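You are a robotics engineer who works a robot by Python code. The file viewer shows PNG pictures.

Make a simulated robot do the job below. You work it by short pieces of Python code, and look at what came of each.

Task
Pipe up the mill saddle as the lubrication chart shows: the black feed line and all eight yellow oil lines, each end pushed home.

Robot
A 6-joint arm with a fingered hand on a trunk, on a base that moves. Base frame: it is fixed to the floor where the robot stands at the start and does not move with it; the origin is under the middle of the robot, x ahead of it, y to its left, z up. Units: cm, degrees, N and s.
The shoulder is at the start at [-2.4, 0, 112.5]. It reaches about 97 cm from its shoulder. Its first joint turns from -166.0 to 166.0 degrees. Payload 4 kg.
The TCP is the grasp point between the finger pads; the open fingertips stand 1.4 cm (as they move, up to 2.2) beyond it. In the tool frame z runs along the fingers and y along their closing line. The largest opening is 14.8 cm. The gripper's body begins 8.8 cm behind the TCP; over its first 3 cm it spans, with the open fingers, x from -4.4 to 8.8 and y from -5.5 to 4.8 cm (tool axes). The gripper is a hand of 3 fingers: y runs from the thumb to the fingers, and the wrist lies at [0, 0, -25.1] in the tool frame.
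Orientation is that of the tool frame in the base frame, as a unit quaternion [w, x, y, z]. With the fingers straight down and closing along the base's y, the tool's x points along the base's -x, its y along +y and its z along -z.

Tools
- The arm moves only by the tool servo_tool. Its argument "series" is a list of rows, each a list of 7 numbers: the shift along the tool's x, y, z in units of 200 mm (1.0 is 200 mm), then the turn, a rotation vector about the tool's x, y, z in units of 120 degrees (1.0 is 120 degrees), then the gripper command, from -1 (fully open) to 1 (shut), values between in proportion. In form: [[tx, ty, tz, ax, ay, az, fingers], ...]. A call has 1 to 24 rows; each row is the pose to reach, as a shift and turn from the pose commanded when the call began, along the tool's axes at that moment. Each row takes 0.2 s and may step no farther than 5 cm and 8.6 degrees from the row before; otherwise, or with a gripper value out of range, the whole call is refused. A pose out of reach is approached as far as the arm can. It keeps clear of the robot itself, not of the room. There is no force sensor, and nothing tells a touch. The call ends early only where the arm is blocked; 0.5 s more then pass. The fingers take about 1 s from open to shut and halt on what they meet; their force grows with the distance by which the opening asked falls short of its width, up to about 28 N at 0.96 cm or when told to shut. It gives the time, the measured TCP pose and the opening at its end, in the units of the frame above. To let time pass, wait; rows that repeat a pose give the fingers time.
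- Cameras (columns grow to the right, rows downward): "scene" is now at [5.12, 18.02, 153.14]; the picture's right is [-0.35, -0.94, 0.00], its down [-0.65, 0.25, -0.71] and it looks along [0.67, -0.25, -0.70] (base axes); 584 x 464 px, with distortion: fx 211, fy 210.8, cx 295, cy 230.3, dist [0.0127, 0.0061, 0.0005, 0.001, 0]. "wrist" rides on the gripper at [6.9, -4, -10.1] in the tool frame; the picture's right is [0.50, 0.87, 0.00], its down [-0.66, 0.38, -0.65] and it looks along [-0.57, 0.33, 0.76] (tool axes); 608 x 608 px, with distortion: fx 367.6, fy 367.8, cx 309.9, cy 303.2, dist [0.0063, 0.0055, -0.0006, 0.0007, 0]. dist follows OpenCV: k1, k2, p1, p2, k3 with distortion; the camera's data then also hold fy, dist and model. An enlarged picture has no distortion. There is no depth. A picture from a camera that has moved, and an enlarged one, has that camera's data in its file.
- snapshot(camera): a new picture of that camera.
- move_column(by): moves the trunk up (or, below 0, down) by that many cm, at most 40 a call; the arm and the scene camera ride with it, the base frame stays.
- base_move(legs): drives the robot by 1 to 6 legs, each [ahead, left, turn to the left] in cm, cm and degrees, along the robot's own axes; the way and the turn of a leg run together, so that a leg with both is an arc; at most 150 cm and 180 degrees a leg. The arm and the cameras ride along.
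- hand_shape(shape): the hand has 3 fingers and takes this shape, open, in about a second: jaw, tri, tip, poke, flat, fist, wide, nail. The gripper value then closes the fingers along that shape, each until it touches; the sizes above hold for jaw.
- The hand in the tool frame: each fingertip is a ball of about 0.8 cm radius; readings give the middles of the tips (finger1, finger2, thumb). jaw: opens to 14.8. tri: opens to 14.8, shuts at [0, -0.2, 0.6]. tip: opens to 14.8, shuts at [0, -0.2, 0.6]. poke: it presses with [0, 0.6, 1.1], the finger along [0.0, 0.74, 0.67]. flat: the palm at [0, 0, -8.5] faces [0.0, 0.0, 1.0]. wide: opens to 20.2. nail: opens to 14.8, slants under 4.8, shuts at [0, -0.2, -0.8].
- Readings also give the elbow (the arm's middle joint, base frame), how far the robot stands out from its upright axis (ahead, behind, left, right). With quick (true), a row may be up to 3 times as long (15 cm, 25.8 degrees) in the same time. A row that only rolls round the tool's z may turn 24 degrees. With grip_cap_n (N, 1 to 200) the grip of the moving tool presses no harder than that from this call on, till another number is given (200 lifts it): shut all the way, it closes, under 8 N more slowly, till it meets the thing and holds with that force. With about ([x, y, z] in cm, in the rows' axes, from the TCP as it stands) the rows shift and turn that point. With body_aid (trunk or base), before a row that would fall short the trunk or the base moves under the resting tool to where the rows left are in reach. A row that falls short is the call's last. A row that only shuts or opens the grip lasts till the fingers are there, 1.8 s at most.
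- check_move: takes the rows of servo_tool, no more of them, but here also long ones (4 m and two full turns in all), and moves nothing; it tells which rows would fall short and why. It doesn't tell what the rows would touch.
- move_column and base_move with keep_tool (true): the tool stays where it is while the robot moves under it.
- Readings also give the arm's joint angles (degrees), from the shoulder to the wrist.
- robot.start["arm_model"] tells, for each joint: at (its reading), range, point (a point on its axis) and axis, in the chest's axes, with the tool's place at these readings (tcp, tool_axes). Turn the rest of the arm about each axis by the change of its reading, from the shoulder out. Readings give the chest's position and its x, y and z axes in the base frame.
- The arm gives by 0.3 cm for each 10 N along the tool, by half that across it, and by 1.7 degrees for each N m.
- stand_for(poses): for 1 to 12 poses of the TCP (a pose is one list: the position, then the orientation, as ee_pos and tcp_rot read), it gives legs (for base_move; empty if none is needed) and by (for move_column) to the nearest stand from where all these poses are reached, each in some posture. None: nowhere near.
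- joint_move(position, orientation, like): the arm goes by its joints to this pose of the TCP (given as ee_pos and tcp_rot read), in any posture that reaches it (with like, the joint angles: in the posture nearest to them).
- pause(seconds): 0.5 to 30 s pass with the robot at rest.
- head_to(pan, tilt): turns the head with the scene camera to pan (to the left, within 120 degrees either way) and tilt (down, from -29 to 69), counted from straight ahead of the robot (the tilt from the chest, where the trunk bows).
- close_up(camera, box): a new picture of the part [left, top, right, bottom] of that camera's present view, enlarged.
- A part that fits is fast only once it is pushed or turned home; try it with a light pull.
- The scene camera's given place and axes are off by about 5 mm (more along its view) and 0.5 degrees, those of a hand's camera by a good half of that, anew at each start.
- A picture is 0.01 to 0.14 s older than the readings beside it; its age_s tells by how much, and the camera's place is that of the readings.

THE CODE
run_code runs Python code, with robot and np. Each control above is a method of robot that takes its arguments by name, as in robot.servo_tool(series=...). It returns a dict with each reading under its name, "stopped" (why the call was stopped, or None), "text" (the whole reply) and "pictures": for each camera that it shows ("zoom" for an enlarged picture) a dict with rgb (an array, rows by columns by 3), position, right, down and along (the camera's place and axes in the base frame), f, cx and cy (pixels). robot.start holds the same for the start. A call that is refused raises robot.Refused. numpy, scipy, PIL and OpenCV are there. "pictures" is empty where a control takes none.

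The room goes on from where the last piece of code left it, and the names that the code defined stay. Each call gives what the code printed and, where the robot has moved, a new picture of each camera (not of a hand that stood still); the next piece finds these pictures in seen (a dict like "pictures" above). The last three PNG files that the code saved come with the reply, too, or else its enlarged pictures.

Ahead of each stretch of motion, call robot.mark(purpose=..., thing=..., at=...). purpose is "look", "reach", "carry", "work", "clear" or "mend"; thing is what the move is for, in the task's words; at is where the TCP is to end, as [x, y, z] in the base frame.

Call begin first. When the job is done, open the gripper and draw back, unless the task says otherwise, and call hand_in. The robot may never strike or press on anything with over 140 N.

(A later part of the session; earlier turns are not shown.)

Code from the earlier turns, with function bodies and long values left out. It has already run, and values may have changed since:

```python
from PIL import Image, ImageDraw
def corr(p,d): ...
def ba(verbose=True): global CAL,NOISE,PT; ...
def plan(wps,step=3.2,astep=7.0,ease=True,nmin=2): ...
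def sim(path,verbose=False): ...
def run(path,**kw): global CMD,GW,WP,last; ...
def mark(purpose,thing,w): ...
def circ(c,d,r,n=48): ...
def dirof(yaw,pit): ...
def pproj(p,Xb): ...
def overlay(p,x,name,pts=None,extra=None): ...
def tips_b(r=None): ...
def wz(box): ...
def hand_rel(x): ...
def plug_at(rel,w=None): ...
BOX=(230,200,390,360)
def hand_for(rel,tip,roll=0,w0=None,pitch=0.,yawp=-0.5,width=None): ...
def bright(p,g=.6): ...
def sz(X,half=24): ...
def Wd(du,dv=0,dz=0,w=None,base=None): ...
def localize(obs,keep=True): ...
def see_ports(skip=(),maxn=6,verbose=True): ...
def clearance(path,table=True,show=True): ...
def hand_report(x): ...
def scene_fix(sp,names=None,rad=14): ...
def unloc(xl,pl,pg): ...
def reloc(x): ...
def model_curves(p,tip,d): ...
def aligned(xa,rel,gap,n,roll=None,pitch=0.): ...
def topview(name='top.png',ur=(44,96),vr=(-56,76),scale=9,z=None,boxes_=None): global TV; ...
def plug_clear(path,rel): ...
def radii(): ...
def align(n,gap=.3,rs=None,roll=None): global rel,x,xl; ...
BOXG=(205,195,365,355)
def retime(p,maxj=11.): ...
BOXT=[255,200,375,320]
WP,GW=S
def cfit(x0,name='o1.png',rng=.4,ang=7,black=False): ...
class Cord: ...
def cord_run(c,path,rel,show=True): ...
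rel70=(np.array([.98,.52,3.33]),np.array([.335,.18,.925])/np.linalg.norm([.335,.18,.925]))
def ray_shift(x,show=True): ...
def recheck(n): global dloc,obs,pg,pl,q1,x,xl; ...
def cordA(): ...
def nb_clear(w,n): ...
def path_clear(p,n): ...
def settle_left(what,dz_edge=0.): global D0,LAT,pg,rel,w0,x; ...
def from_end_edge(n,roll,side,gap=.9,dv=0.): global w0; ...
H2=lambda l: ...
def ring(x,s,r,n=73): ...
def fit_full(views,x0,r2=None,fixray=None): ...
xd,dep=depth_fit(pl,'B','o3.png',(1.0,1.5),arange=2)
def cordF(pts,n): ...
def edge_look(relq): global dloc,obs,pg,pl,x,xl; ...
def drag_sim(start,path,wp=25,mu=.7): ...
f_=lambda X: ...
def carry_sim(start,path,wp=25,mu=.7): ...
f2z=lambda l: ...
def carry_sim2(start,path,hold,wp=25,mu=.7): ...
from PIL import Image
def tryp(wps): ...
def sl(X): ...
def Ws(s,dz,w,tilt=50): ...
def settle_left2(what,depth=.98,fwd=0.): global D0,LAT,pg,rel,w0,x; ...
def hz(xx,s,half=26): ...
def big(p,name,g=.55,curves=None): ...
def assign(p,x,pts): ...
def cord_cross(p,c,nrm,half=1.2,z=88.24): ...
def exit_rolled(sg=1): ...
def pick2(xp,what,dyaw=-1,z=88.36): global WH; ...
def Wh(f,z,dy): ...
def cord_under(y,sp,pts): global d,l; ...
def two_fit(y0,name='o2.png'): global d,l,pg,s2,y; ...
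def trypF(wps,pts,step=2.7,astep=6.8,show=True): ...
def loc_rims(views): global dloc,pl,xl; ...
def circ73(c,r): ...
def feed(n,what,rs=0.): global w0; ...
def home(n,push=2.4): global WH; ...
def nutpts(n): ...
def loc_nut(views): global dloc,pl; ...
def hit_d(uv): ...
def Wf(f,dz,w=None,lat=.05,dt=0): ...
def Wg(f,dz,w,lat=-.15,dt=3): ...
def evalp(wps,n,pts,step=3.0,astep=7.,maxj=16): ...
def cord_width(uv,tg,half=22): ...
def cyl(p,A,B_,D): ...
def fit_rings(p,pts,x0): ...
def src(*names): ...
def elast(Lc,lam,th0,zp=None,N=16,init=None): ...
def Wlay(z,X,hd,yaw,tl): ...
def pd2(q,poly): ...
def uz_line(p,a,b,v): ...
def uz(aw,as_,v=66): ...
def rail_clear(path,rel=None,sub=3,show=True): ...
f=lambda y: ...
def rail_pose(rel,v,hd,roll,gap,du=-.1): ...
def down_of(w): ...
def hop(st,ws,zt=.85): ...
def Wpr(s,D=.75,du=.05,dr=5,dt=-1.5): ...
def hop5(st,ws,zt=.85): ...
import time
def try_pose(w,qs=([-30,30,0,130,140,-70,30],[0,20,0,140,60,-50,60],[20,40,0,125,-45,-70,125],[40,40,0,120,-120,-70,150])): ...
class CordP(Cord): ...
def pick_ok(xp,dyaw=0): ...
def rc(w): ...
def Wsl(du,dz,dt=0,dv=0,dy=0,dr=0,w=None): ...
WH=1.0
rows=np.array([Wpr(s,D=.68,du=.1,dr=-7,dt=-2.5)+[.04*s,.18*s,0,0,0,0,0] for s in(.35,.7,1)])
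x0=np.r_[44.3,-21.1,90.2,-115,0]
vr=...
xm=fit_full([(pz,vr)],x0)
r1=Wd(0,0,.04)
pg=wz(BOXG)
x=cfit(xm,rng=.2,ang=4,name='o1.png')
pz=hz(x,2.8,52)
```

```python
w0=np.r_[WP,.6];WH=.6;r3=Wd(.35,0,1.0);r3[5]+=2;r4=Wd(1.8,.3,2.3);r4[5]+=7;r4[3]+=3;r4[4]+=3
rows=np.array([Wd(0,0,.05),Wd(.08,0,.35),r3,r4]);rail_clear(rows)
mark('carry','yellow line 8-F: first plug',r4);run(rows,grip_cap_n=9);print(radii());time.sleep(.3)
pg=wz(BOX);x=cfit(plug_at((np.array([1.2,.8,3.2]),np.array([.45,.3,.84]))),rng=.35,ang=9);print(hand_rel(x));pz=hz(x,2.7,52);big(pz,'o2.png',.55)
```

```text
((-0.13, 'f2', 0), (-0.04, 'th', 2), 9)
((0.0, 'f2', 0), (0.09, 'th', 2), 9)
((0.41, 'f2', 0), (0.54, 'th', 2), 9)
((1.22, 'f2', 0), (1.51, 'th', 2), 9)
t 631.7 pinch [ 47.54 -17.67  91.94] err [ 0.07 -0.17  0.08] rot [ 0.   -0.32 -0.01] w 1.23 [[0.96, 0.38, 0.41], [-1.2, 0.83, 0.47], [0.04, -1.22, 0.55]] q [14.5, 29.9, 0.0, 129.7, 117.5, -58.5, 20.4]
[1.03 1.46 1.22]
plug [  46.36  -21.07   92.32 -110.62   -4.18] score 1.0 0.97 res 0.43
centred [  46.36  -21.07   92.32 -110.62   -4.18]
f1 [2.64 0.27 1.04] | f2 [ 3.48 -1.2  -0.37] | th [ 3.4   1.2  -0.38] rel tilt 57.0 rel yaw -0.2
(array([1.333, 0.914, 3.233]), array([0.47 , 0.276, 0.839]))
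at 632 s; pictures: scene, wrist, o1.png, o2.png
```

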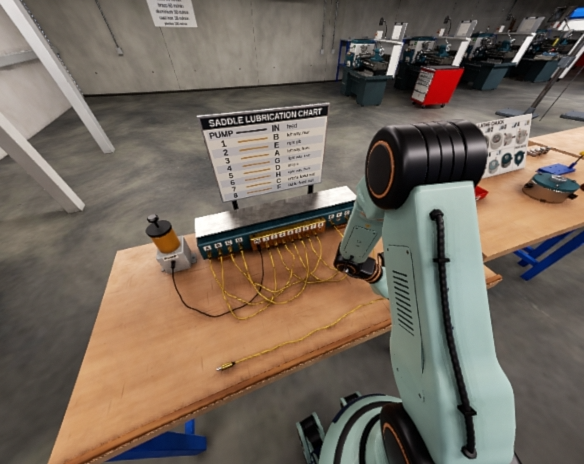

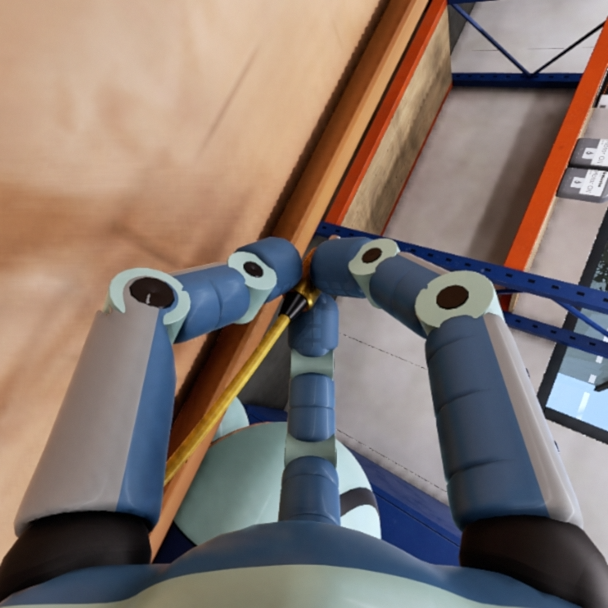

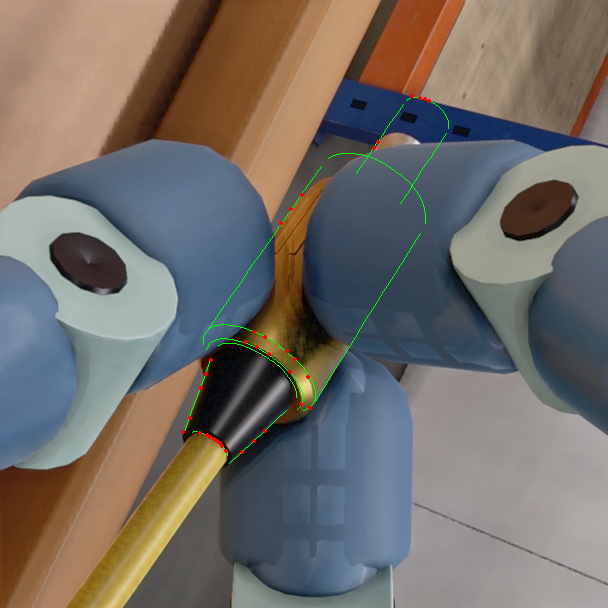

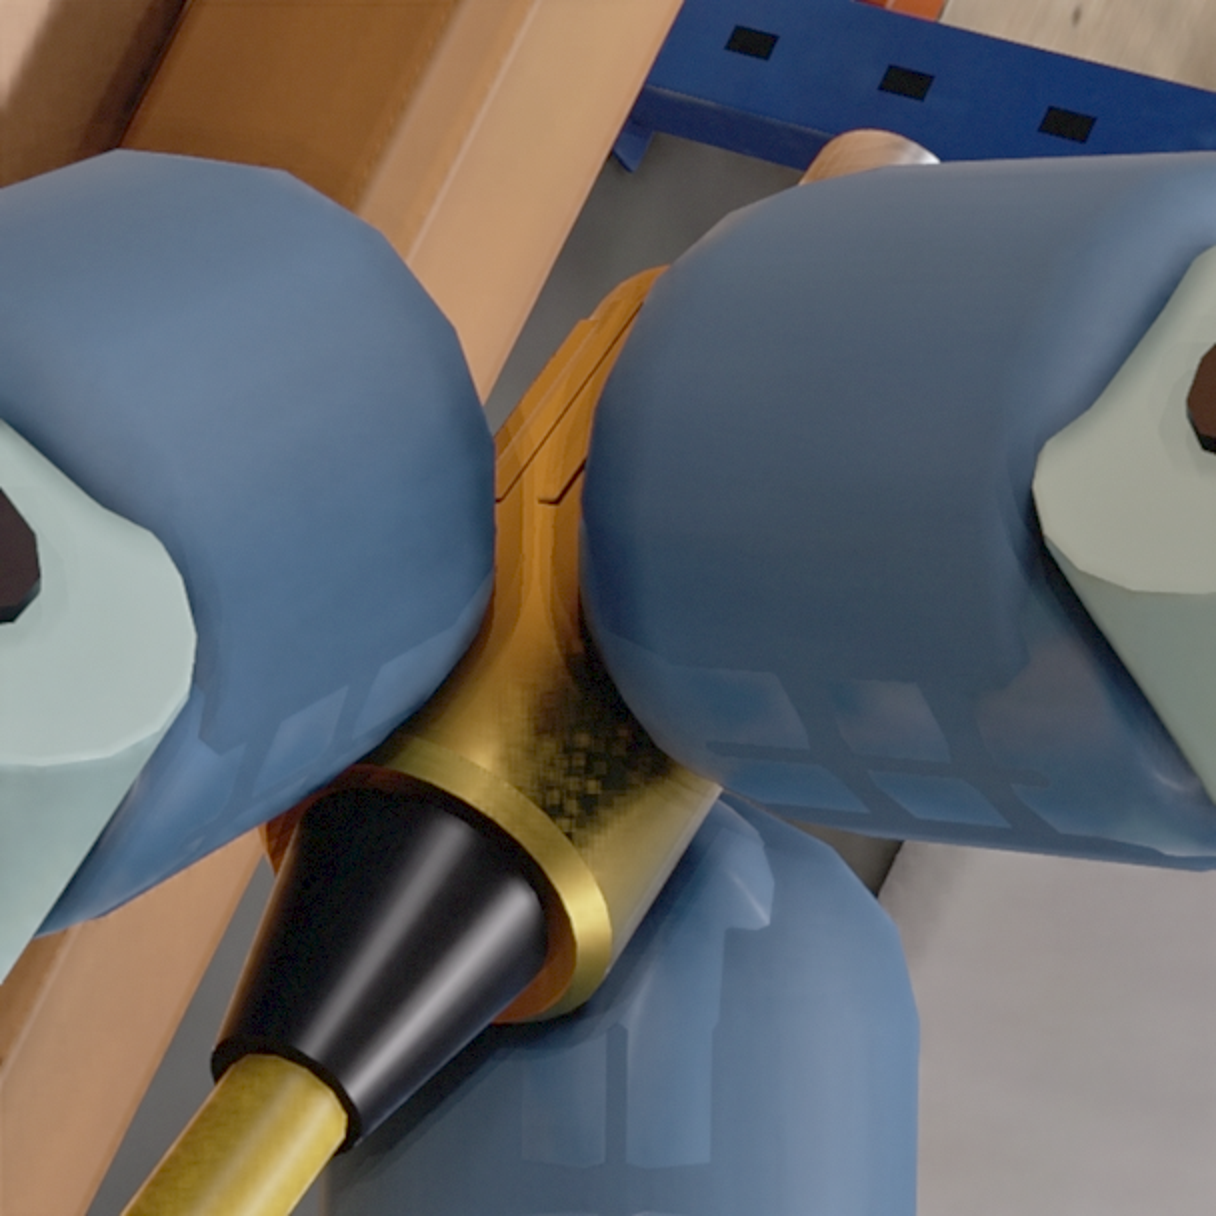

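```python
x0=np.r_[46.4,-20.8,91.9,-111,-8]
vr=assign(pz,x0,[('end',[(835,140),(860,129),(885,131),(915,143),(938,161)]),('tip',[(818,158),(800,183)]),('front',[(622,284),(645,271),(668,266)]),('ch1',[(405,735),(450,750),(500,780),(550,825),(590,880),(610,935),(608,975),(588,1002),(262,835)]),
 ('ch2',[(330,778),(370,766),(415,777),(465,803),(512,843),(552,893),(575,945),(572,985),(545,1015)]),('body',[(718,795),(665,880),(615,962)]),('body',[(605,302)]),('boot',[(540,975),(450,1060),(365,1138)]),('boot',[(298,830),(255,940),(217,1045)])])
xm=fit_full([(pz,vr)],x0);hand_report(xm);ray_shift(xm);x=xm.copy();relq=hand_rel(x);print(relq)
d_=relq[1]*.6+rel70[1]*.4;relm=(relq[0]*.6+rel70[0]*.4,d_/np.linalg.norm(d_))
for roll in(-24,0,30,40,48,54,60):
    w=hand_for(relm,PT['F']+[1.3,0,0],roll,width=.6);w2=w.copy();w2[6]=2.1;print(roll,w.round(1),nb_clear(w,'F'),'| open',nb_clear(w2,'F'),{k:v for k,v in clearance([w],show=False).items() if 'plug' not in k},try_pose(w))
```

```text
[  45.913  -20.763   91.996 -117.957   -8.722    3.871    0.555] [0.048 0.02  0.031 0.271 0.202 0.01  0.007] 1.51
f1 [2.75 0.41 1.22] | f2 [ 3.28 -1.12 -0.28] | th [ 3.42  1.27 -0.27] rel tilt 63.8 rel yaw -5.5
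ray shift -0.12 [1.2  1.23 1.27] ray [-0.84 -0.19 -0.5 ]
(array([0.732, 1.012, 3.412]), array([0.333, 0.303, 0.893]))
-24 [ 84.9 -15.4  93.1   2.8  64.  -24.    0.6] {'Gplug': (0.04, 'f2'), 'Gcord': (0.03, 'f2'), 'Ecord': (-1.02, 'th')} | open {'Gplug': (-0.25, 'f2'), 'Gcord': (-0.18, 'f2'), 'Ecord': (-1.02, 'th')} {'saddle': (0.36, 'f1', 0)} (np.float64(0.0), [27, 39, 0, 116, -24, -51, 45])
0 [ 84.9 -15.1  93.1   2.5  65.3   0.    0.6] {'Gplug': (0.07, 'f2'), 'Gcord': (-1.05, 'f2'), 'Eplug': (0.05, 'th'), 'Ecord': (-1.05, 'th')} | open {'Gplug': (-0.06, 'f2'), 'Gcord': (-0.98, 'f2'), 'Eplug': (-0.07, 'th'), 'Ecord': (-1.06, 'th')} {'saddle': (0.36, 'f1', 0)} (np.float64(0.0), [32, 41, 0, 111, -44, -51, 80])
30 [ 85.  -14.8  93.3   3.   67.1  30.    0.6] {'Gcord': (-0.66, 'f2'), 'Eplug': (0.16, 'th'), 'Ecord': (0.22, 'th')} | open {'Gcord': (-0.58, 'f2'), 'Eplug': (-0.01, 'th'), 'Ecord': (-0.01, 'th')} {'saddle': (0.36, 'f1', 0), 'footR': (1.42, 'f2', 0)} (np.float64(0.0), [37, 46, 0, 104, -61, -61, 117])
40 [ 85.  -14.7  93.4   3.5  67.9  40.    0.6] {'Gcord': (-1.09, 'f2'), 'Eplug': (0.54, 'th'), 'Ecord': (0.61, 'th')} | open {'Gcord': (-1.09, 'f2'), 'Eplug': (0.34, 'th'), 'Ecord': (0.48, 'th')} {'saddle': (0.36, 'f1', 0), 'footR': (1.26, 'f2', 0)} (np.float64(0.0), [38, 48, 0, 102, -64, -65, 127])
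48 [ 85.  -14.6  93.4   4.   68.7  48.    0.6] {'Gcord': (-0.65, 'f2'), 'Eplug': (0.76, 'th')} | open {'Gcord': (-0.64, 'f2'), 'Eplug': (0.61, 'th')} {'saddle': (0.36, 'f1', 0), 'footR': (1.16, 'f2', 0)} (np.float64(0.0), [39, 50, 0, 100, 114, 69, -46])
54 [ 85.  -14.6  93.5   4.7  69.5  54.    0.6] {'Gplug': (0.77, 'f1'), 'Gcord': (-0.9, 'f2')} | open {'Gplug': (0.78, 'f1'), 'Gcord': (-0.9, 'f2')} {'saddle': (0.36, 'f1', 0), 'footR': (1.1, 'f2', 0), 'table': (1.24, 'f2', 0)} (np.float64(0.0), [40, 52, 0, 98, 114, 72, -40])
60 [ 85.  -14.6  93.6   5.6  70.6  60.    0.6] {'Gplug': (0.42, 'f1'), 'Gcord': (-0.98, 'f2')} | open {'Gplug': (0.48, 'f1'), 'Gcord': (-0.98, 'f2')} {'saddle': (0.36, 'f1', 0), 'footR': (1.06, 'f2', 0), 'table': (1.02, 'f2', 0)} (np.float64(0.0), [40, 54, 0, 97, 114, 75, -35])
at 632 s; pictures: none, as the robot has not moved
```

```python
st=np.r_[WP,WH];wt=hand_for(relm,PT['F']-[1.0,0,0],46,width=.6);print(wt.round(2))
for r in(relq,relm,rel70): print((PT['F']-plug_at(r,wt)[:3]).round(2),plug_at(r,wt)[3:].round(1))
topview('top.png',ur=(42,80),vr=(-30,50),scale=13.5,z=88.2)
ptsF=[[45.9,-20.8,92],[48.2,-16.5,92.5],[50.5,-11,91],[51.8,-5,88.6],[51.5,0,88.25],[50.9,7.5,88.25],[49.9,13,88.25],[50,18,88.25],[49,23,88.25],[49,36,88.5],[49,40.6,88.63]]
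m3=wt+[-1.1,-.1,.8,-1.5,-.5,-1,0]
for wps in([[54,-18,95.6,-97,56,-9,.6],[65,-18,99,-74,59,8,.6],[75.5,-17,100,-42,62,27,.6],[80.8,-15.2,97.6,-8,66,42,.6],m3,wt],
           [[54,-19,95.6,-97,56,-9,.6],[65,-21,99,-74,59,8,.6],[76,-20.5,100,-42,62,27,.6],[81,-16.2,98,-8,66,42,.6],m3,wt]):
    p=plan(wps,step=3.4,astep=7.7);p=retime(p,15);p[:,6]=.6
    print(sim(p));clearance(p);plug_clear(p,relq);plug_clear(p,rel70);path_clear(p,'F')
    c=Cord(ptsF);xx=plug_at(relq,st);d=dirof(xx[3],xx[4]);c.step(xx[:3]-3.2*d,d);o_=cord_run(c,p,relq,False);print(o_[:,5].round().astype(int).tolist(),o_[:,6].round().astype(int).tolist(),c.X[::3].round(1).tolist(),c.X[-2:].round(1))
```

```text
[ 82.65 -14.65  93.42   3.87  68.5   46.     0.6 ]
[0.95 0.15 0.16] [-3.3 -0.7]
[ 1.  0. -0.] [-0.5  0. ]
[ 1.07 -0.22 -0.24] [3.7 1.1]
{'n': 19, 'err': np.float64(0.0), 'maxstep': np.float64(14.8), 'j6': (-70, -46), 'j4': 136, 'end': array([ 41.,  49.,   0., 104., -66., -70., 130.])}
clear {}
plug clear (np.float64(0.71), 'saddle', 18)
plug clear (np.float64(0.83), 'saddle', 18)
neighbours {'Gcord': (-0.55, 'f2', 18)}
[-8, 4, 18, 28, 31, 28, 26, 24, 22, 20, 17, 14, 11, 7, 3, -1, -5, -8, -17] [-29, -44, -57, -65, -69, -69, -69, -69, -69, -70, -72, -74, -76, -79, -81, -83, -79, -63, -73] [[86.1, -15.4, 93.6], [79.6, -14.1, 93.0], [75.3, -10.0, 90.4], [71.2, -5.4, 88.7], [67.0, -0.5, 88.2], [63.1, 4.5, 88.2], [59.4, 9.8, 88.2], [56.3, 15.4, 88.2], [53.7, 21.2, 88.2], [51.5, 27.2, 88.3], [49.3, 33.8, 88.6]] [[50.3 30.7 88.5]
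 [49.3 33.8 88.6]]
{'n': 20, 'err': np.float64(0.0), 'maxstep': np.float64(14.8), 'j6': (-70, -44), 'j4': 134, 'end': array([ 41.,  49.,   0., 104., -66., -70., 130.])}
clear {}
plug clear (np.float64(0.71), 'saddle', 19)
plug clear (np.float64(0.83), 'saddle', 19)
neighbours {'Gcord': (-0.55, 'f2', 19)}
[-7, 9, 25, 29, 27, 25, 24, 22, 21, 19, 17, 16, 13, 10, 9, 10, 12, 16, 21, 16] [-31, -50, -65, -70, -70, -70, -70, -70, -70, -71, -72, -73, -75, -77, -77, -73, -65, -46, -15, -23] [[86.1, -15.4, 93.6], [79.4, -14.8, 92.8], [74.8, -12.6, 89.3], [70.5, -8.2, 88.2], [66.7, -3.2, 88.2], [62.9, 1.8, 88.2], [59.4, 7.0, 88.2], [56.4, 12.6, 88.2], [53.9, 18.4, 88.2], [51.8, 24.4, 88.3], [49.7, 31.0, 88.6]] [[50.7 28.  88.5]
 [49.7 31.  88.6]]
at 632 s; pictures: top.png
```

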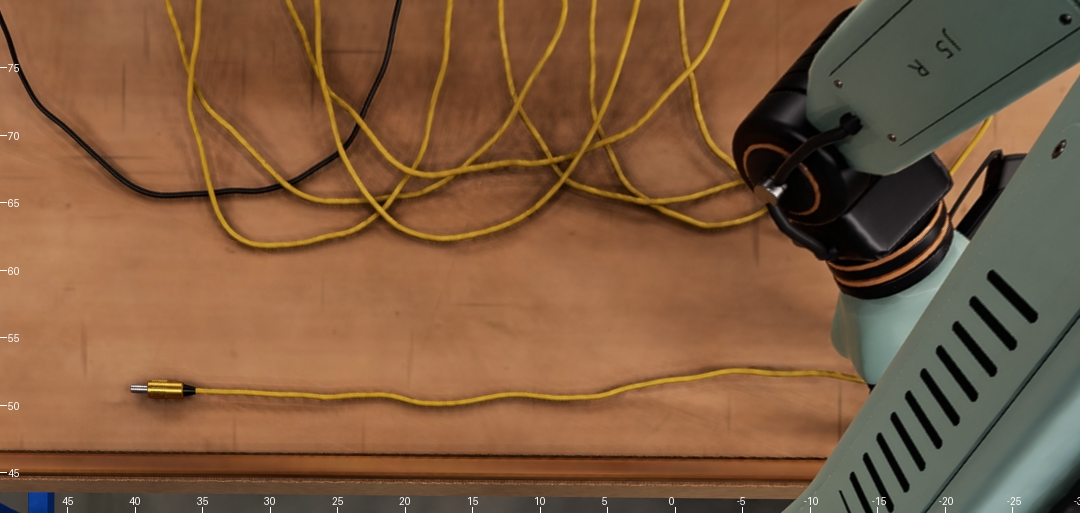

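```python
WH=.6;mark('carry','yellow line 8-F: to port F',wt);run(p,grip_cap_n=9);print(radii());time.sleep(.4);rel=relm
q1=pg=wz(BOXT);x=plug_at(relm);obs=see_ports();print([o[0] for o in obs])
pe_=hz(x,.5,36);big(pe_,'o2.png');pr_=hz(x,3.9);big(pr_,'o3.png');overlay(bright(pg),x,'o1.png')
```

```text
t 636.3 pinch [ 82.74 -14.6   93.5 ] err [0.08 0.05 0.08] rot [-0.13  0.   -0.2 ] w 1.21 [[0.81, 0.36, 0.48], [-1.22, 0.87, 0.48], [0.04, -1.22, 0.55]] q [40.4, 48.4, 0.0, 104.3, -65.6, -69.6, 130.2]
[0.89 1.5  1.22]
F [ 0.   -0.08 -0.  ] 0.343 0.008 True | 8 [ 0.   -0.06 -0.02] 0.339 0.009 True | 
['F', '8']
at 636 s; pictures: scene, wrist, o2.png, o3.png, o1.png
```

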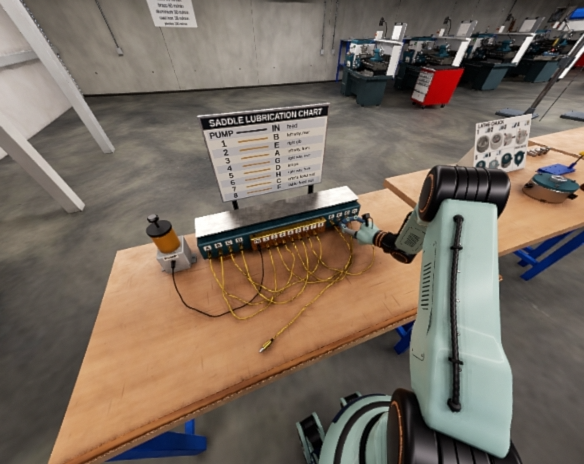

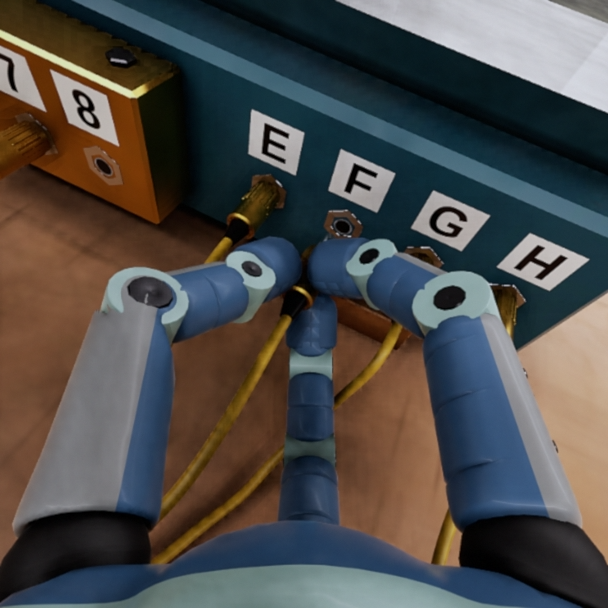

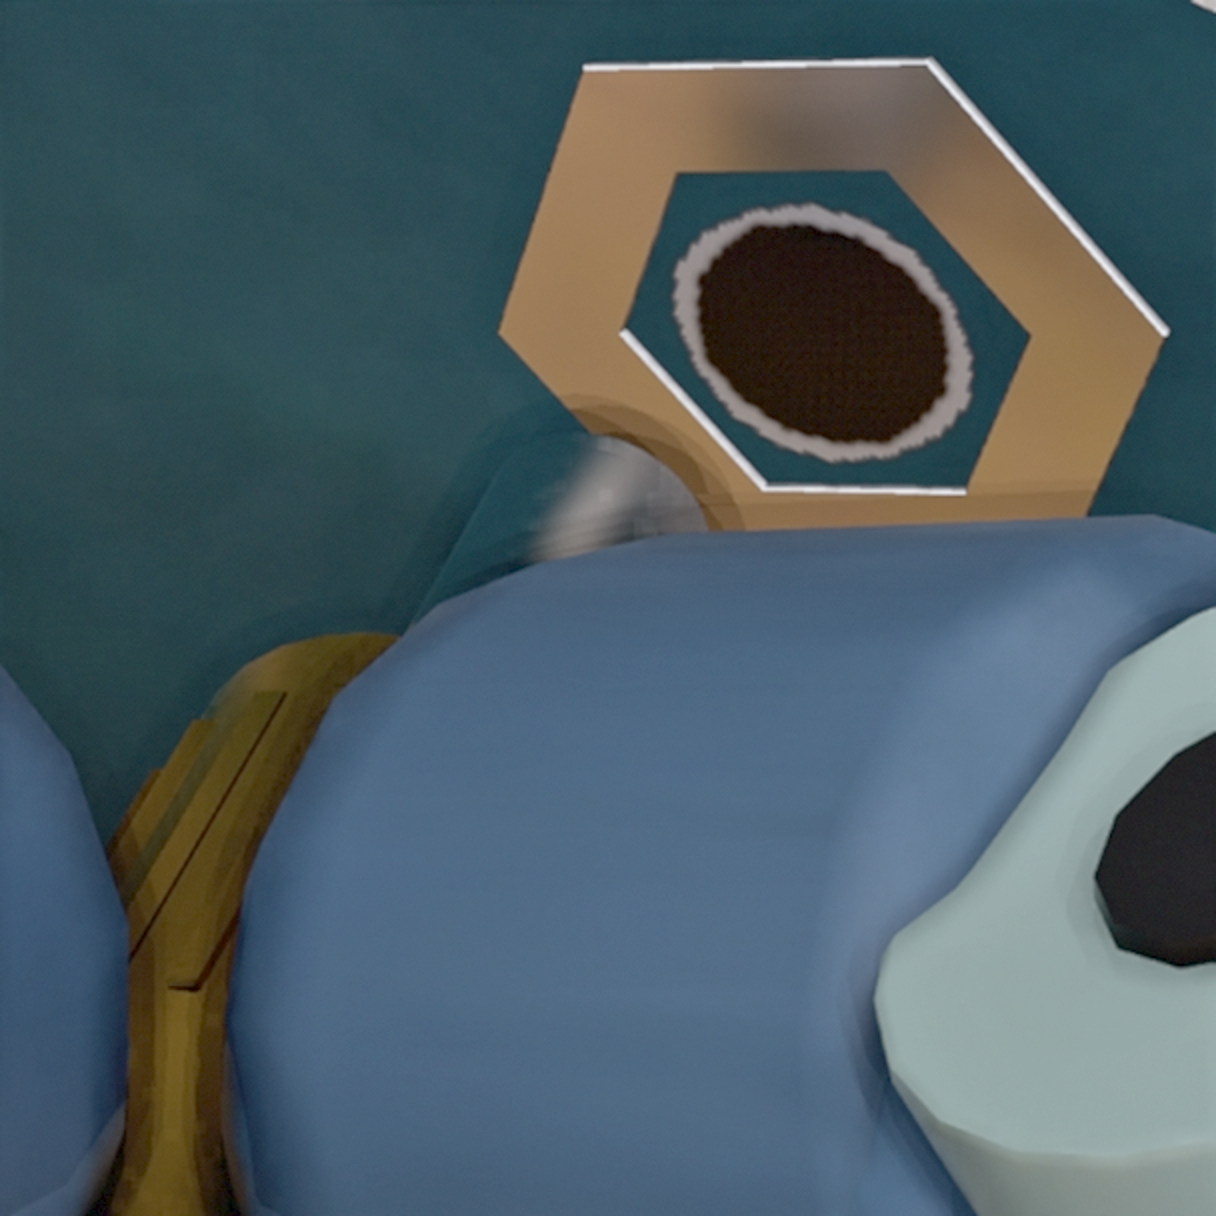

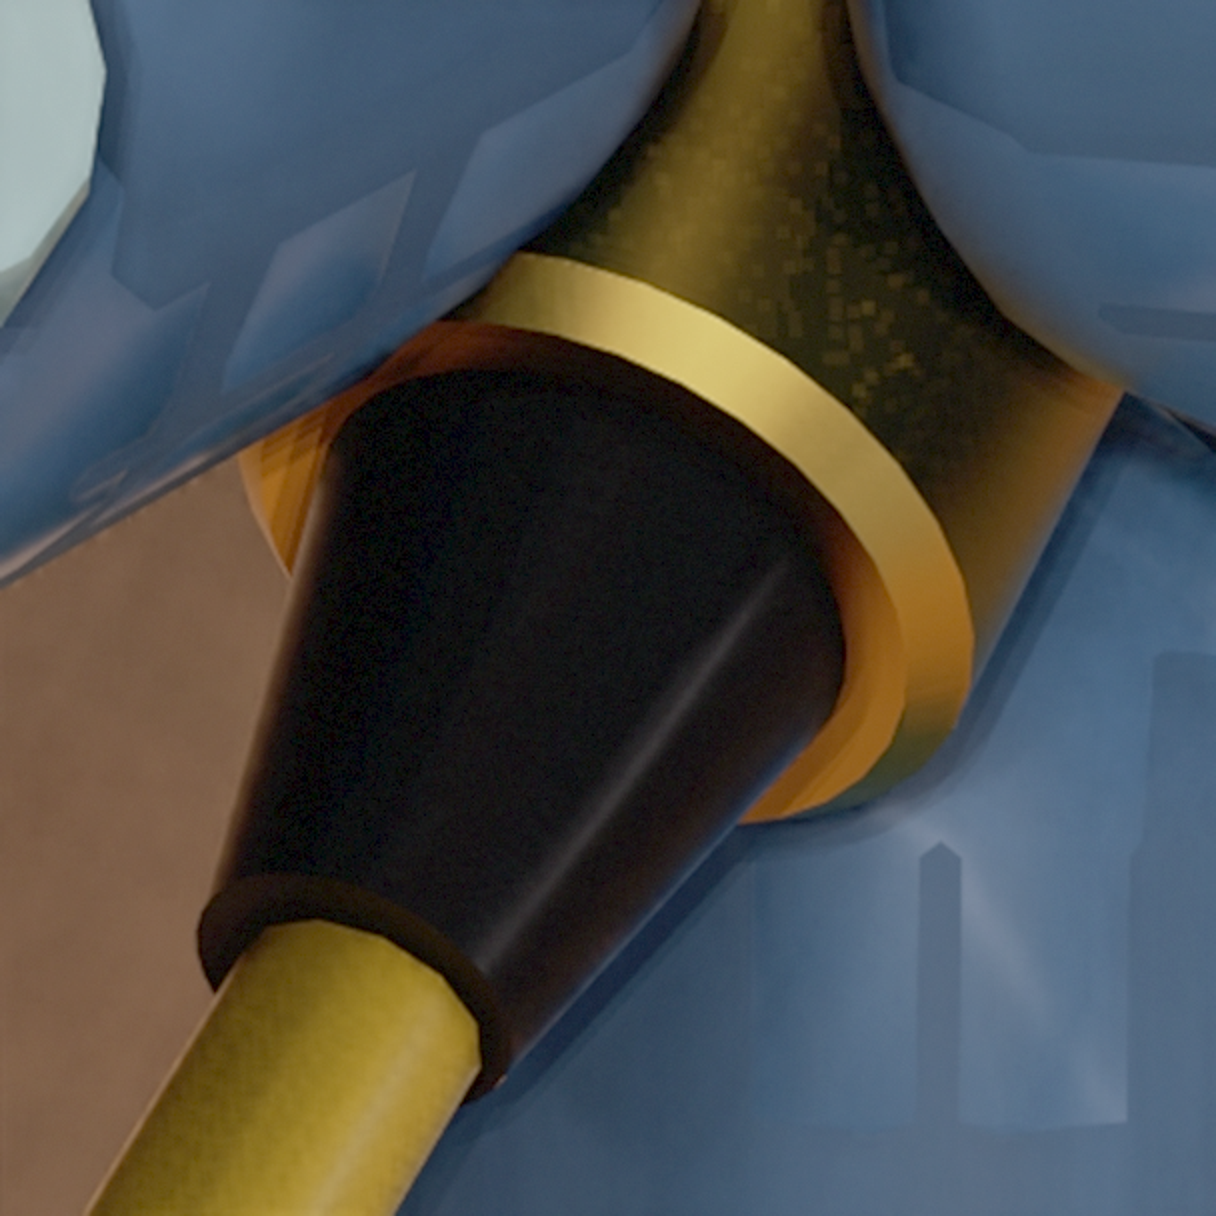

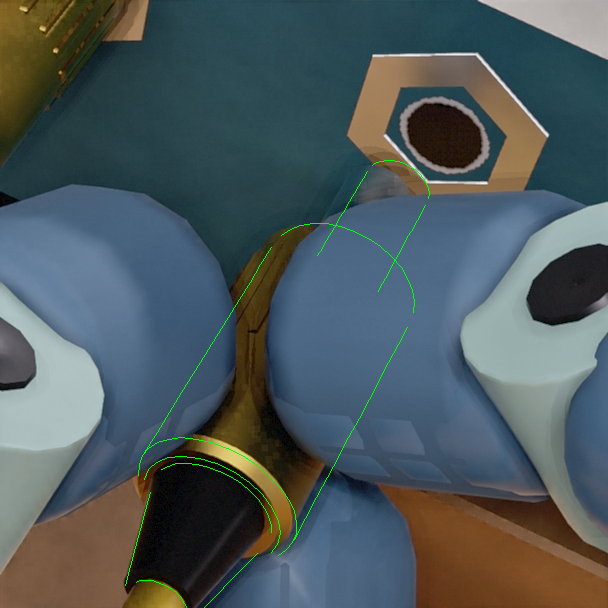

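```python
x0=x.copy()
ve=assign(pe_,x0,[('end',[(560,435),(595,435),(630,444),(665,466),(692,494),(706,525)]),('tip',[(490,480),(455,545),(420,608)]),('front',[(250,663),(285,644),(325,634),(365,632),(398,636)]),('body',[(218,692)])])
vr=assign(pr_,x0,[('ch1',[(525,251),(580,261),(650,284),(720,317),(790,361),(850,408),(905,471),(945,535),(967,595),(974,655),(960,720),(925,765),(243,470),(262,525)]),
 ('ch2',[(445,321),(510,327),(580,344),(650,372),(720,408),(780,455),(835,511),(880,572),(902,635),(905,695),(890,745),(855,785),(800,814)]),
 ('body',[(1118,402),(1050,535),(982,668)]),('boot',[(815,738),(670,890),(515,1060)]),('boot',[(325,460),(265,715),(218,885)])])
xm=fit_full([(pe_,ve),(pr_,vr)],x0);hand_report(xm);x=xm.copy();ray_shift(x)
dloc=localize(obs);pl=corr(pg,dloc);xl=reloc(x);print('tip to hole',(PT['F']-xl[:3]).round(2),xl[3:].round(1),hand_rel(x))
overlay(bright(pl),xl,'o1.png',extra=[circ(PT['F'],np.array([1.,0,0]),.345)])
s2=scene_fix(sz(PT['F']-[1.8,0,0],8));overlay(bright(s2,.6),xl,'o3.png',extra=[circ(PT['F'],np.array([1.,0,0]),.345)])
rel=hand_rel(x);wa=aligned(x,rel,.3,'F');wh=wa+[1.6,0,0,0,0,0,0];print(wa.round(2),nb_clear(wh,'F'));clearance([wh])
```

```text
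[ 86.196 -15.04   93.733   0.673  -2.322   3.868   0.553] [0.019 0.006 0.018 0.078 0.122 0.004 0.003] 0.45
f1 [2.85 0.19 1.06] | f2 [ 3.32 -1.3  -0.33] | th [ 3.4   1.14 -0.32] rel tilt 68.0 rel yaw -3.7
ray shift 0.2 [1.21 1.22 1.26] ray [ 0.63  0.09 -0.77]
loc [-0.061 -0.037  0.014  0.011 -0.025  0.013] sd [0.025 0.023 0.024] chi [-0.2  0.1  0.1 -0.2]
tip to hole [ 0.86 -0.27  0.06] [ 0.7 -2.3] (array([0.647, 0.742, 3.498]), array([0.292, 0.244, 0.925]))
scene fix [[0.5, 1.1]]
[ 83.24 -14.85  93.34   5.06  71.84  46.     0.6 ] {'Gcord': (-0.65, 'f2')}
clear {'saddle': (0.57, 'f1', 0), 'footR': (1.16, 'f2', 0), 'table': (1.34, 'f2', 0), 'plugG': (0.97, 'f1', 0), 'plugE': (0.9, 'th', 0)}
at 636 s; pictures: o1.png, o3.png
```

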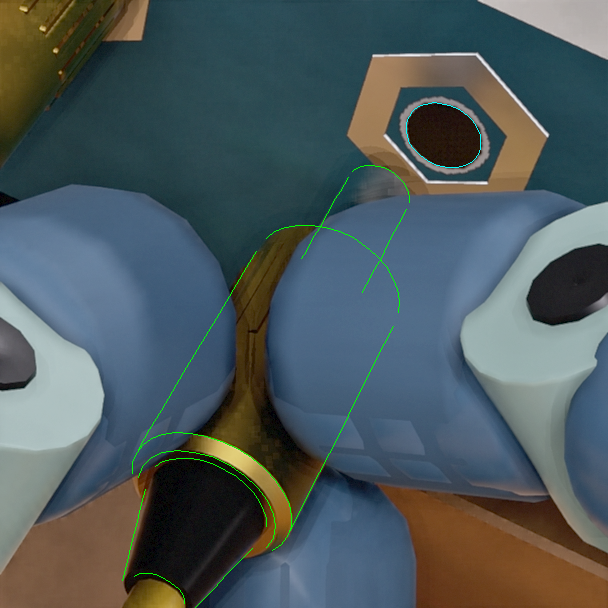

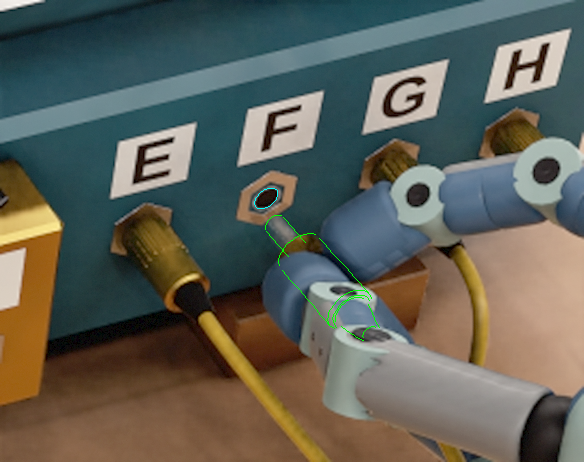

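```python
mark('carry','yellow line 8-F: line up with port F',wa);align('F',gap=.33,rs=.06);print(radii())
recheck('F');print([o[0] for o in obs])
pe_=hz(x,.3,34);big(pe_,'o2.png',curves=[c for k,c in model_curves(pe_,x[:3],dirof(*x[3:])).items()])
s2=scene_fix(sz(PT['F']-[1.2,0,0],7));overlay(bright(s2,.6),xl,'o3.png',extra=[circ(PT['F'],np.array([1.,0,0]),.345)])
```

```text
[ 83.17 -14.85  93.38   5.05  71.84  46.     0.6 ]
clear {'table': (1.39, 'f2', 1), 'plugG': (1.31, 'f1', 1), 'plugE': (1.45, 'th', 1)}
t 637.0 pinch [ 83.11 -14.95  93.45] err [-0.06 -0.1   0.06] rot [-0.   -0.01 -0.1 ] w 1.2 [[0.81, 0.36, 0.48], [-1.22, 0.87, 0.48], [0.04, -1.22, 0.55]] q [40.3, 49.8, 0.0, 103.8, -63.2, -71.7, 128.5]
[0.89 1.5  1.22]
F [ 0.   -0.09  0.01] 0.333 0.129 False | 8 [ 0.   -0.03 -0.02] 0.34 0.009 True | 
loc [-0.018 -0.016 -0.017  0.008 -0.01   0.001] sd [0.041 0.032 0.059] chi [-0. -0.]
tip to hole [ 0.48  0.21 -0.  ] [-0.4  0. ]
['8']
scene fix [[0.2, 0.6]]
at 637 s; pictures: scene, wrist, o1.png, o2.png, o3.png
```

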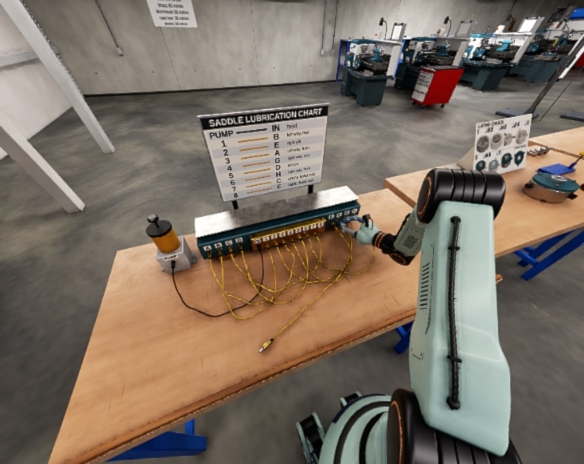

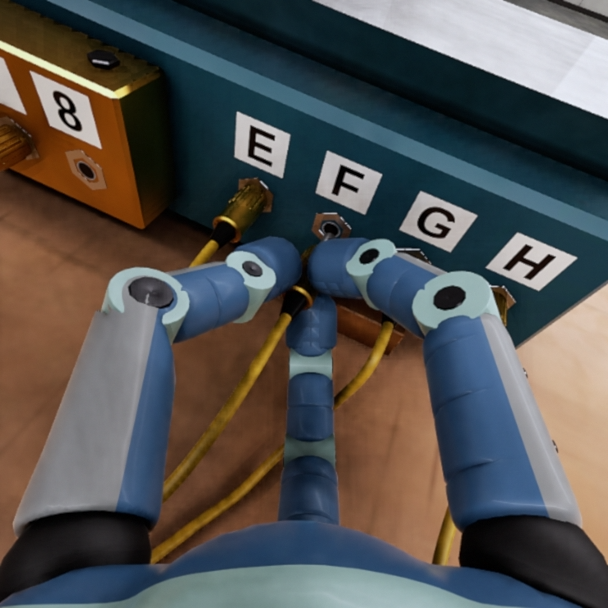

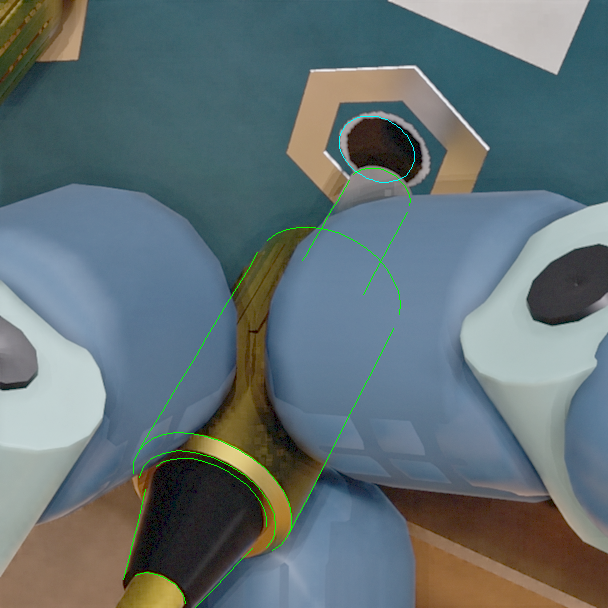

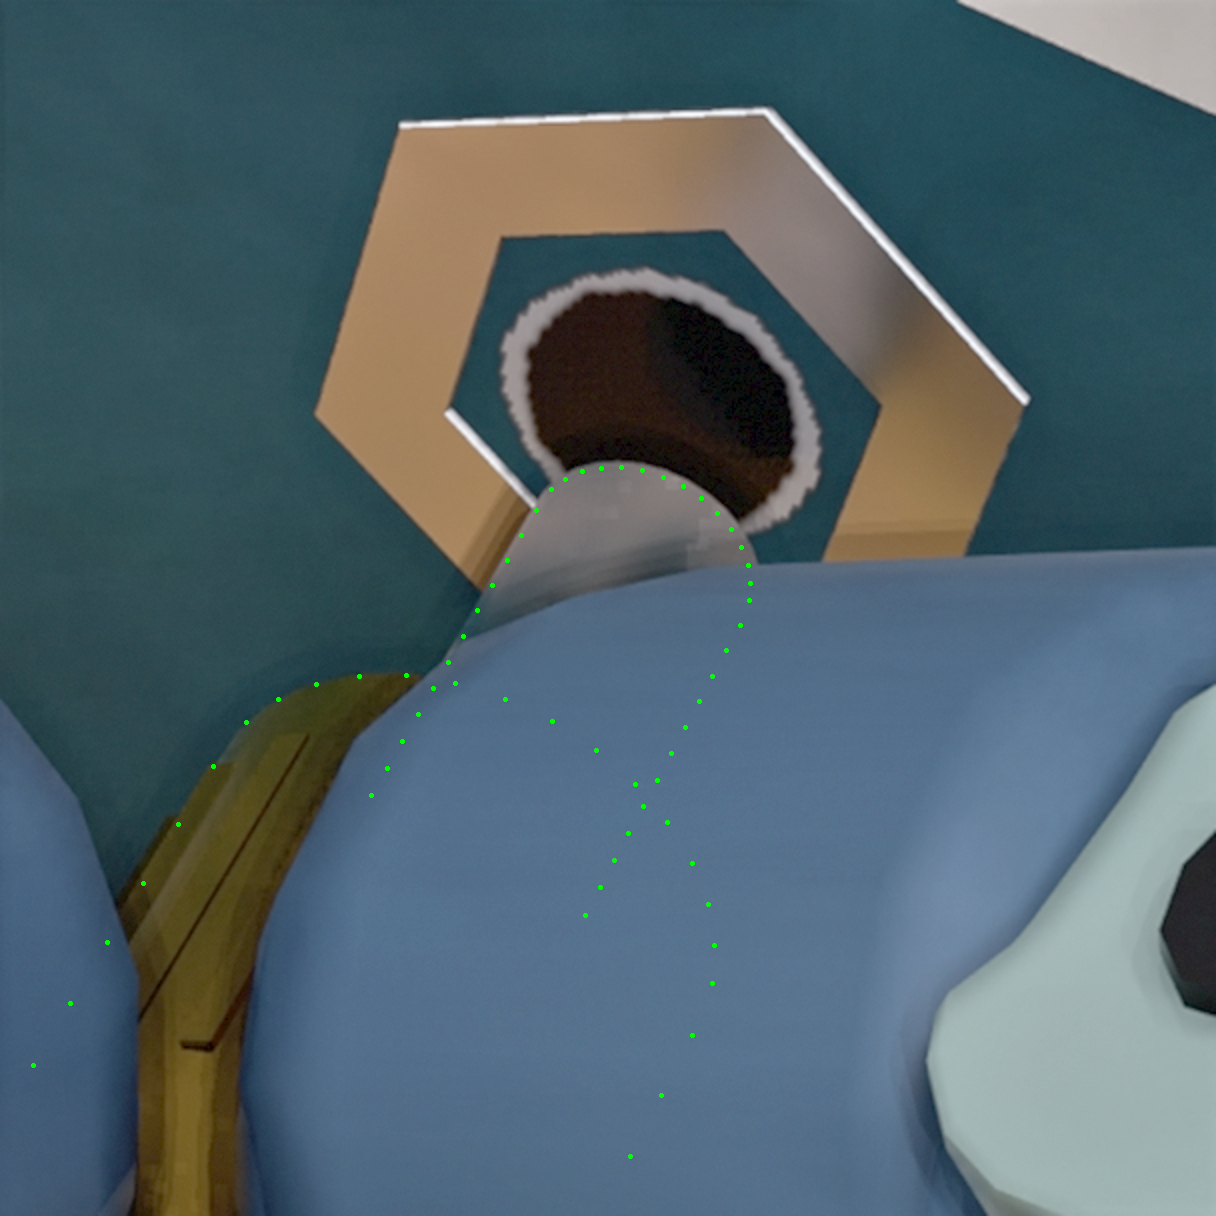

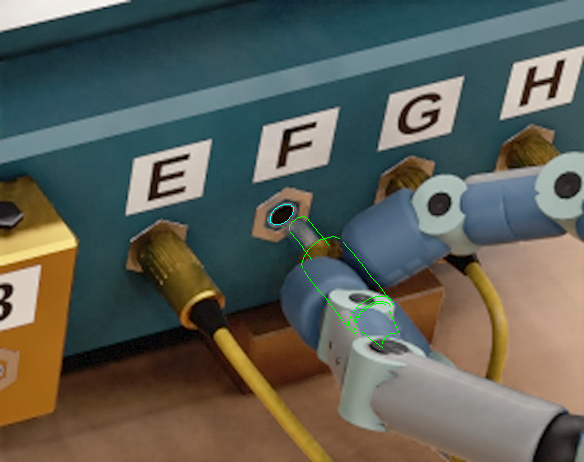

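```python
loc_nut([('F',pe_,([(401,128),(765,115),(1024,405),(315,413)],[(501,237),(724,230),(881,404),(452,408)]))])
xl=reloc(x);print('tip to hole',(PT['F']-xl[:3]).round(2),xl[3:].round(1))
overlay(bright(pl,.45),xl,'o1.png',extra=[circ(PT['F'],np.array([1.,0,0]),.345),circ(PT['8'],np.array([1.,0,0]),.345)])
overlay(bright(s2,.6),xl,'o3.png',extra=[circ(PT['F'],np.array([1.,0,0]),.345)])
s3=scene_fix(sz(PT['F']-[.6,0,0],4));im=Image.fromarray(bright(s3,.6)['rgb']);print(im.size)
im=im.crop((192,150,392,310)).resize((1200,960),Image.BICUBIC);dr=ImageDraw.Draw(im)
for c in [circ(PT['F'],np.array([1.,0,0]),.345)]+[c for k,c in model_curves(s3,xl[:3],dirof(*xl[3:])).items() if k in('end','tipL','tipR')]:
    for q in pproj(s3,c): a,b=(q[0]-192+.5)*6,(q[1]-150+.5)*6;dr.ellipse([a-2,b-2,a+2,b+2],fill='lime')
im.save('o2.png')
```

```text
loc [-0.079 -0.038  0.023 -0.002 -0.022 -0.02 ] 0.52 [[0, 1, 2, 5, 6, 7, 8, 11]]
tip to hole [0.46 0.14 0.03] [-0.4  0. ]
scene fix [[0.2, 0.5]]
(584, 462)
at 637 s; pictures: o1.png, o3.png, o2.png
```

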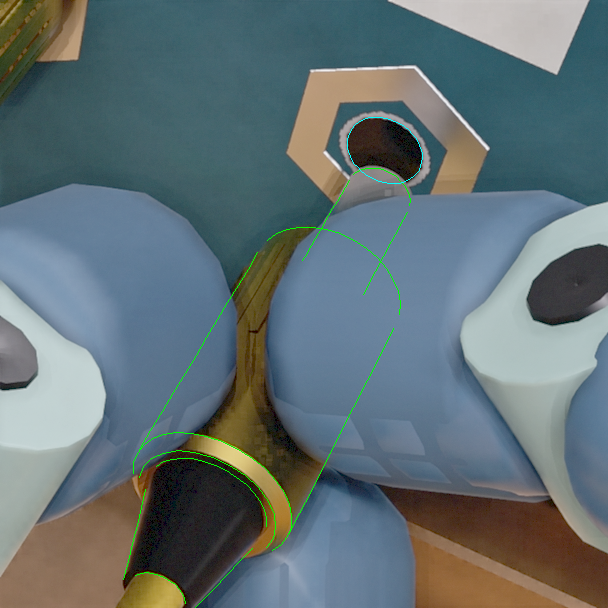

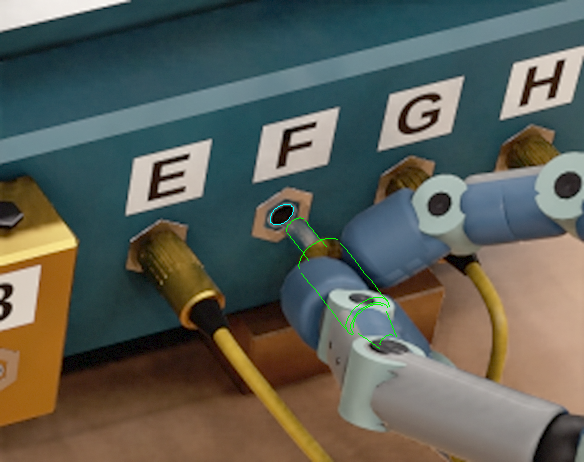

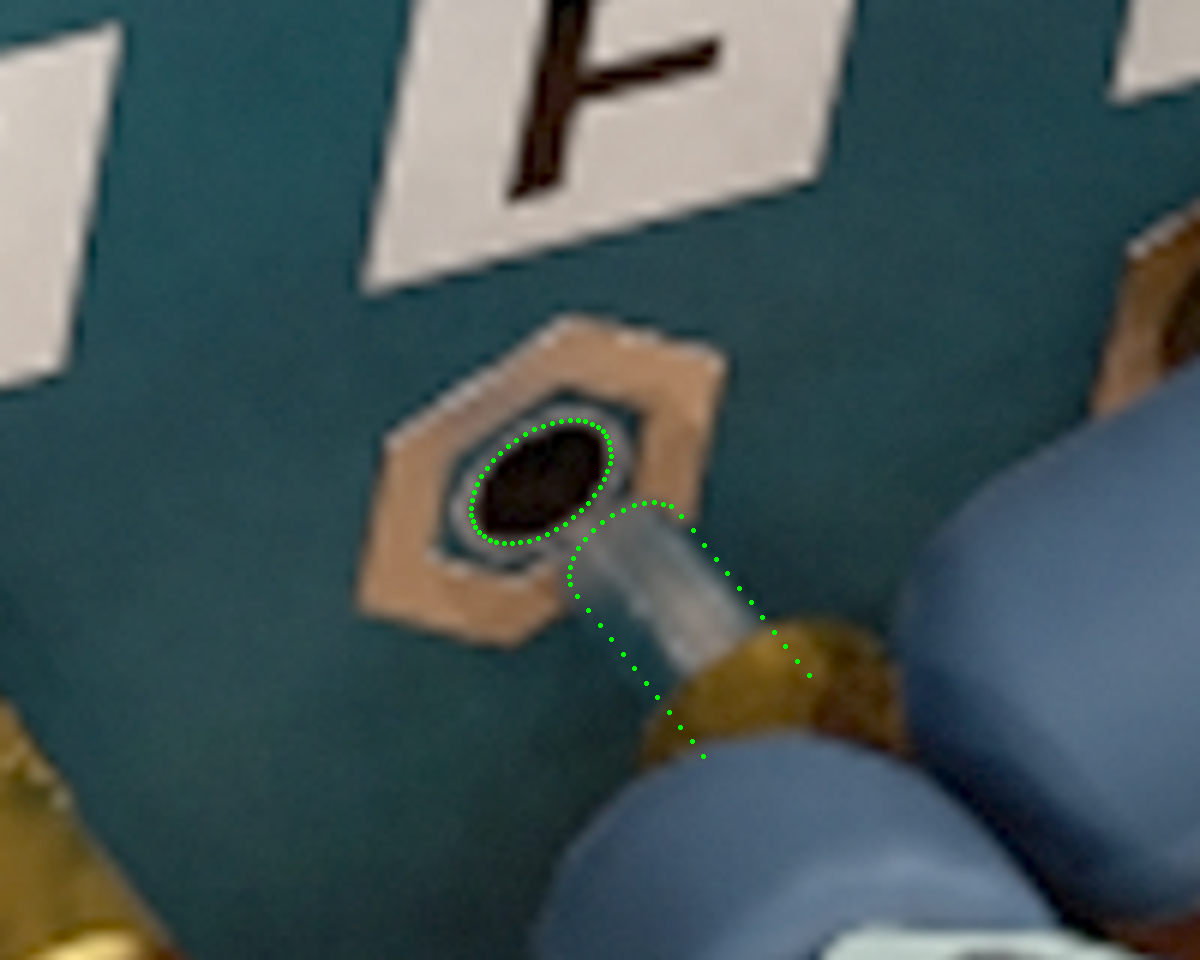

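```python
feed('F','yellow line 8-F',rs=0.);print(dep,radii());pt_=hz(unloc(xd,pl,pg),.9,34);big(pt_,'o2.png')
```

```text
t 638.2 pinch [ 84.04 -14.74  93.55] err [-0.19 -0.03  0.13] rot [-0.02 -0.19 -0.04] w 1.21 [[0.81, 0.36, 0.48], [-1.22, 0.87, 0.48], [0.04, -1.22, 0.55]] q [39.5, 50.2, 0.0, 102.7, -62.6, -71.1, 129.0]
loc [-0.033  0.046 -0.007 -0.014 -0.012 -0.013] sd [0.042 0.03  0.059] chi [-0.1  0.1]
F depth 0.34 yaw,pitch [-0.5  2. ] off [-0.    0.01] score 0.45
f1 [2.79 0.31 1.2 ] | f2 [ 3.32 -1.17 -0.17] | th [ 3.36  1.27 -0.16] rel tilt 66.2 rel yaw -2.9
cam [ 75.31 -16.46 104.52]
0.3411030701187987 [0.89 1.5  1.22]
at 638 s; pictures: scene, wrist, o1.png, o2.png
```

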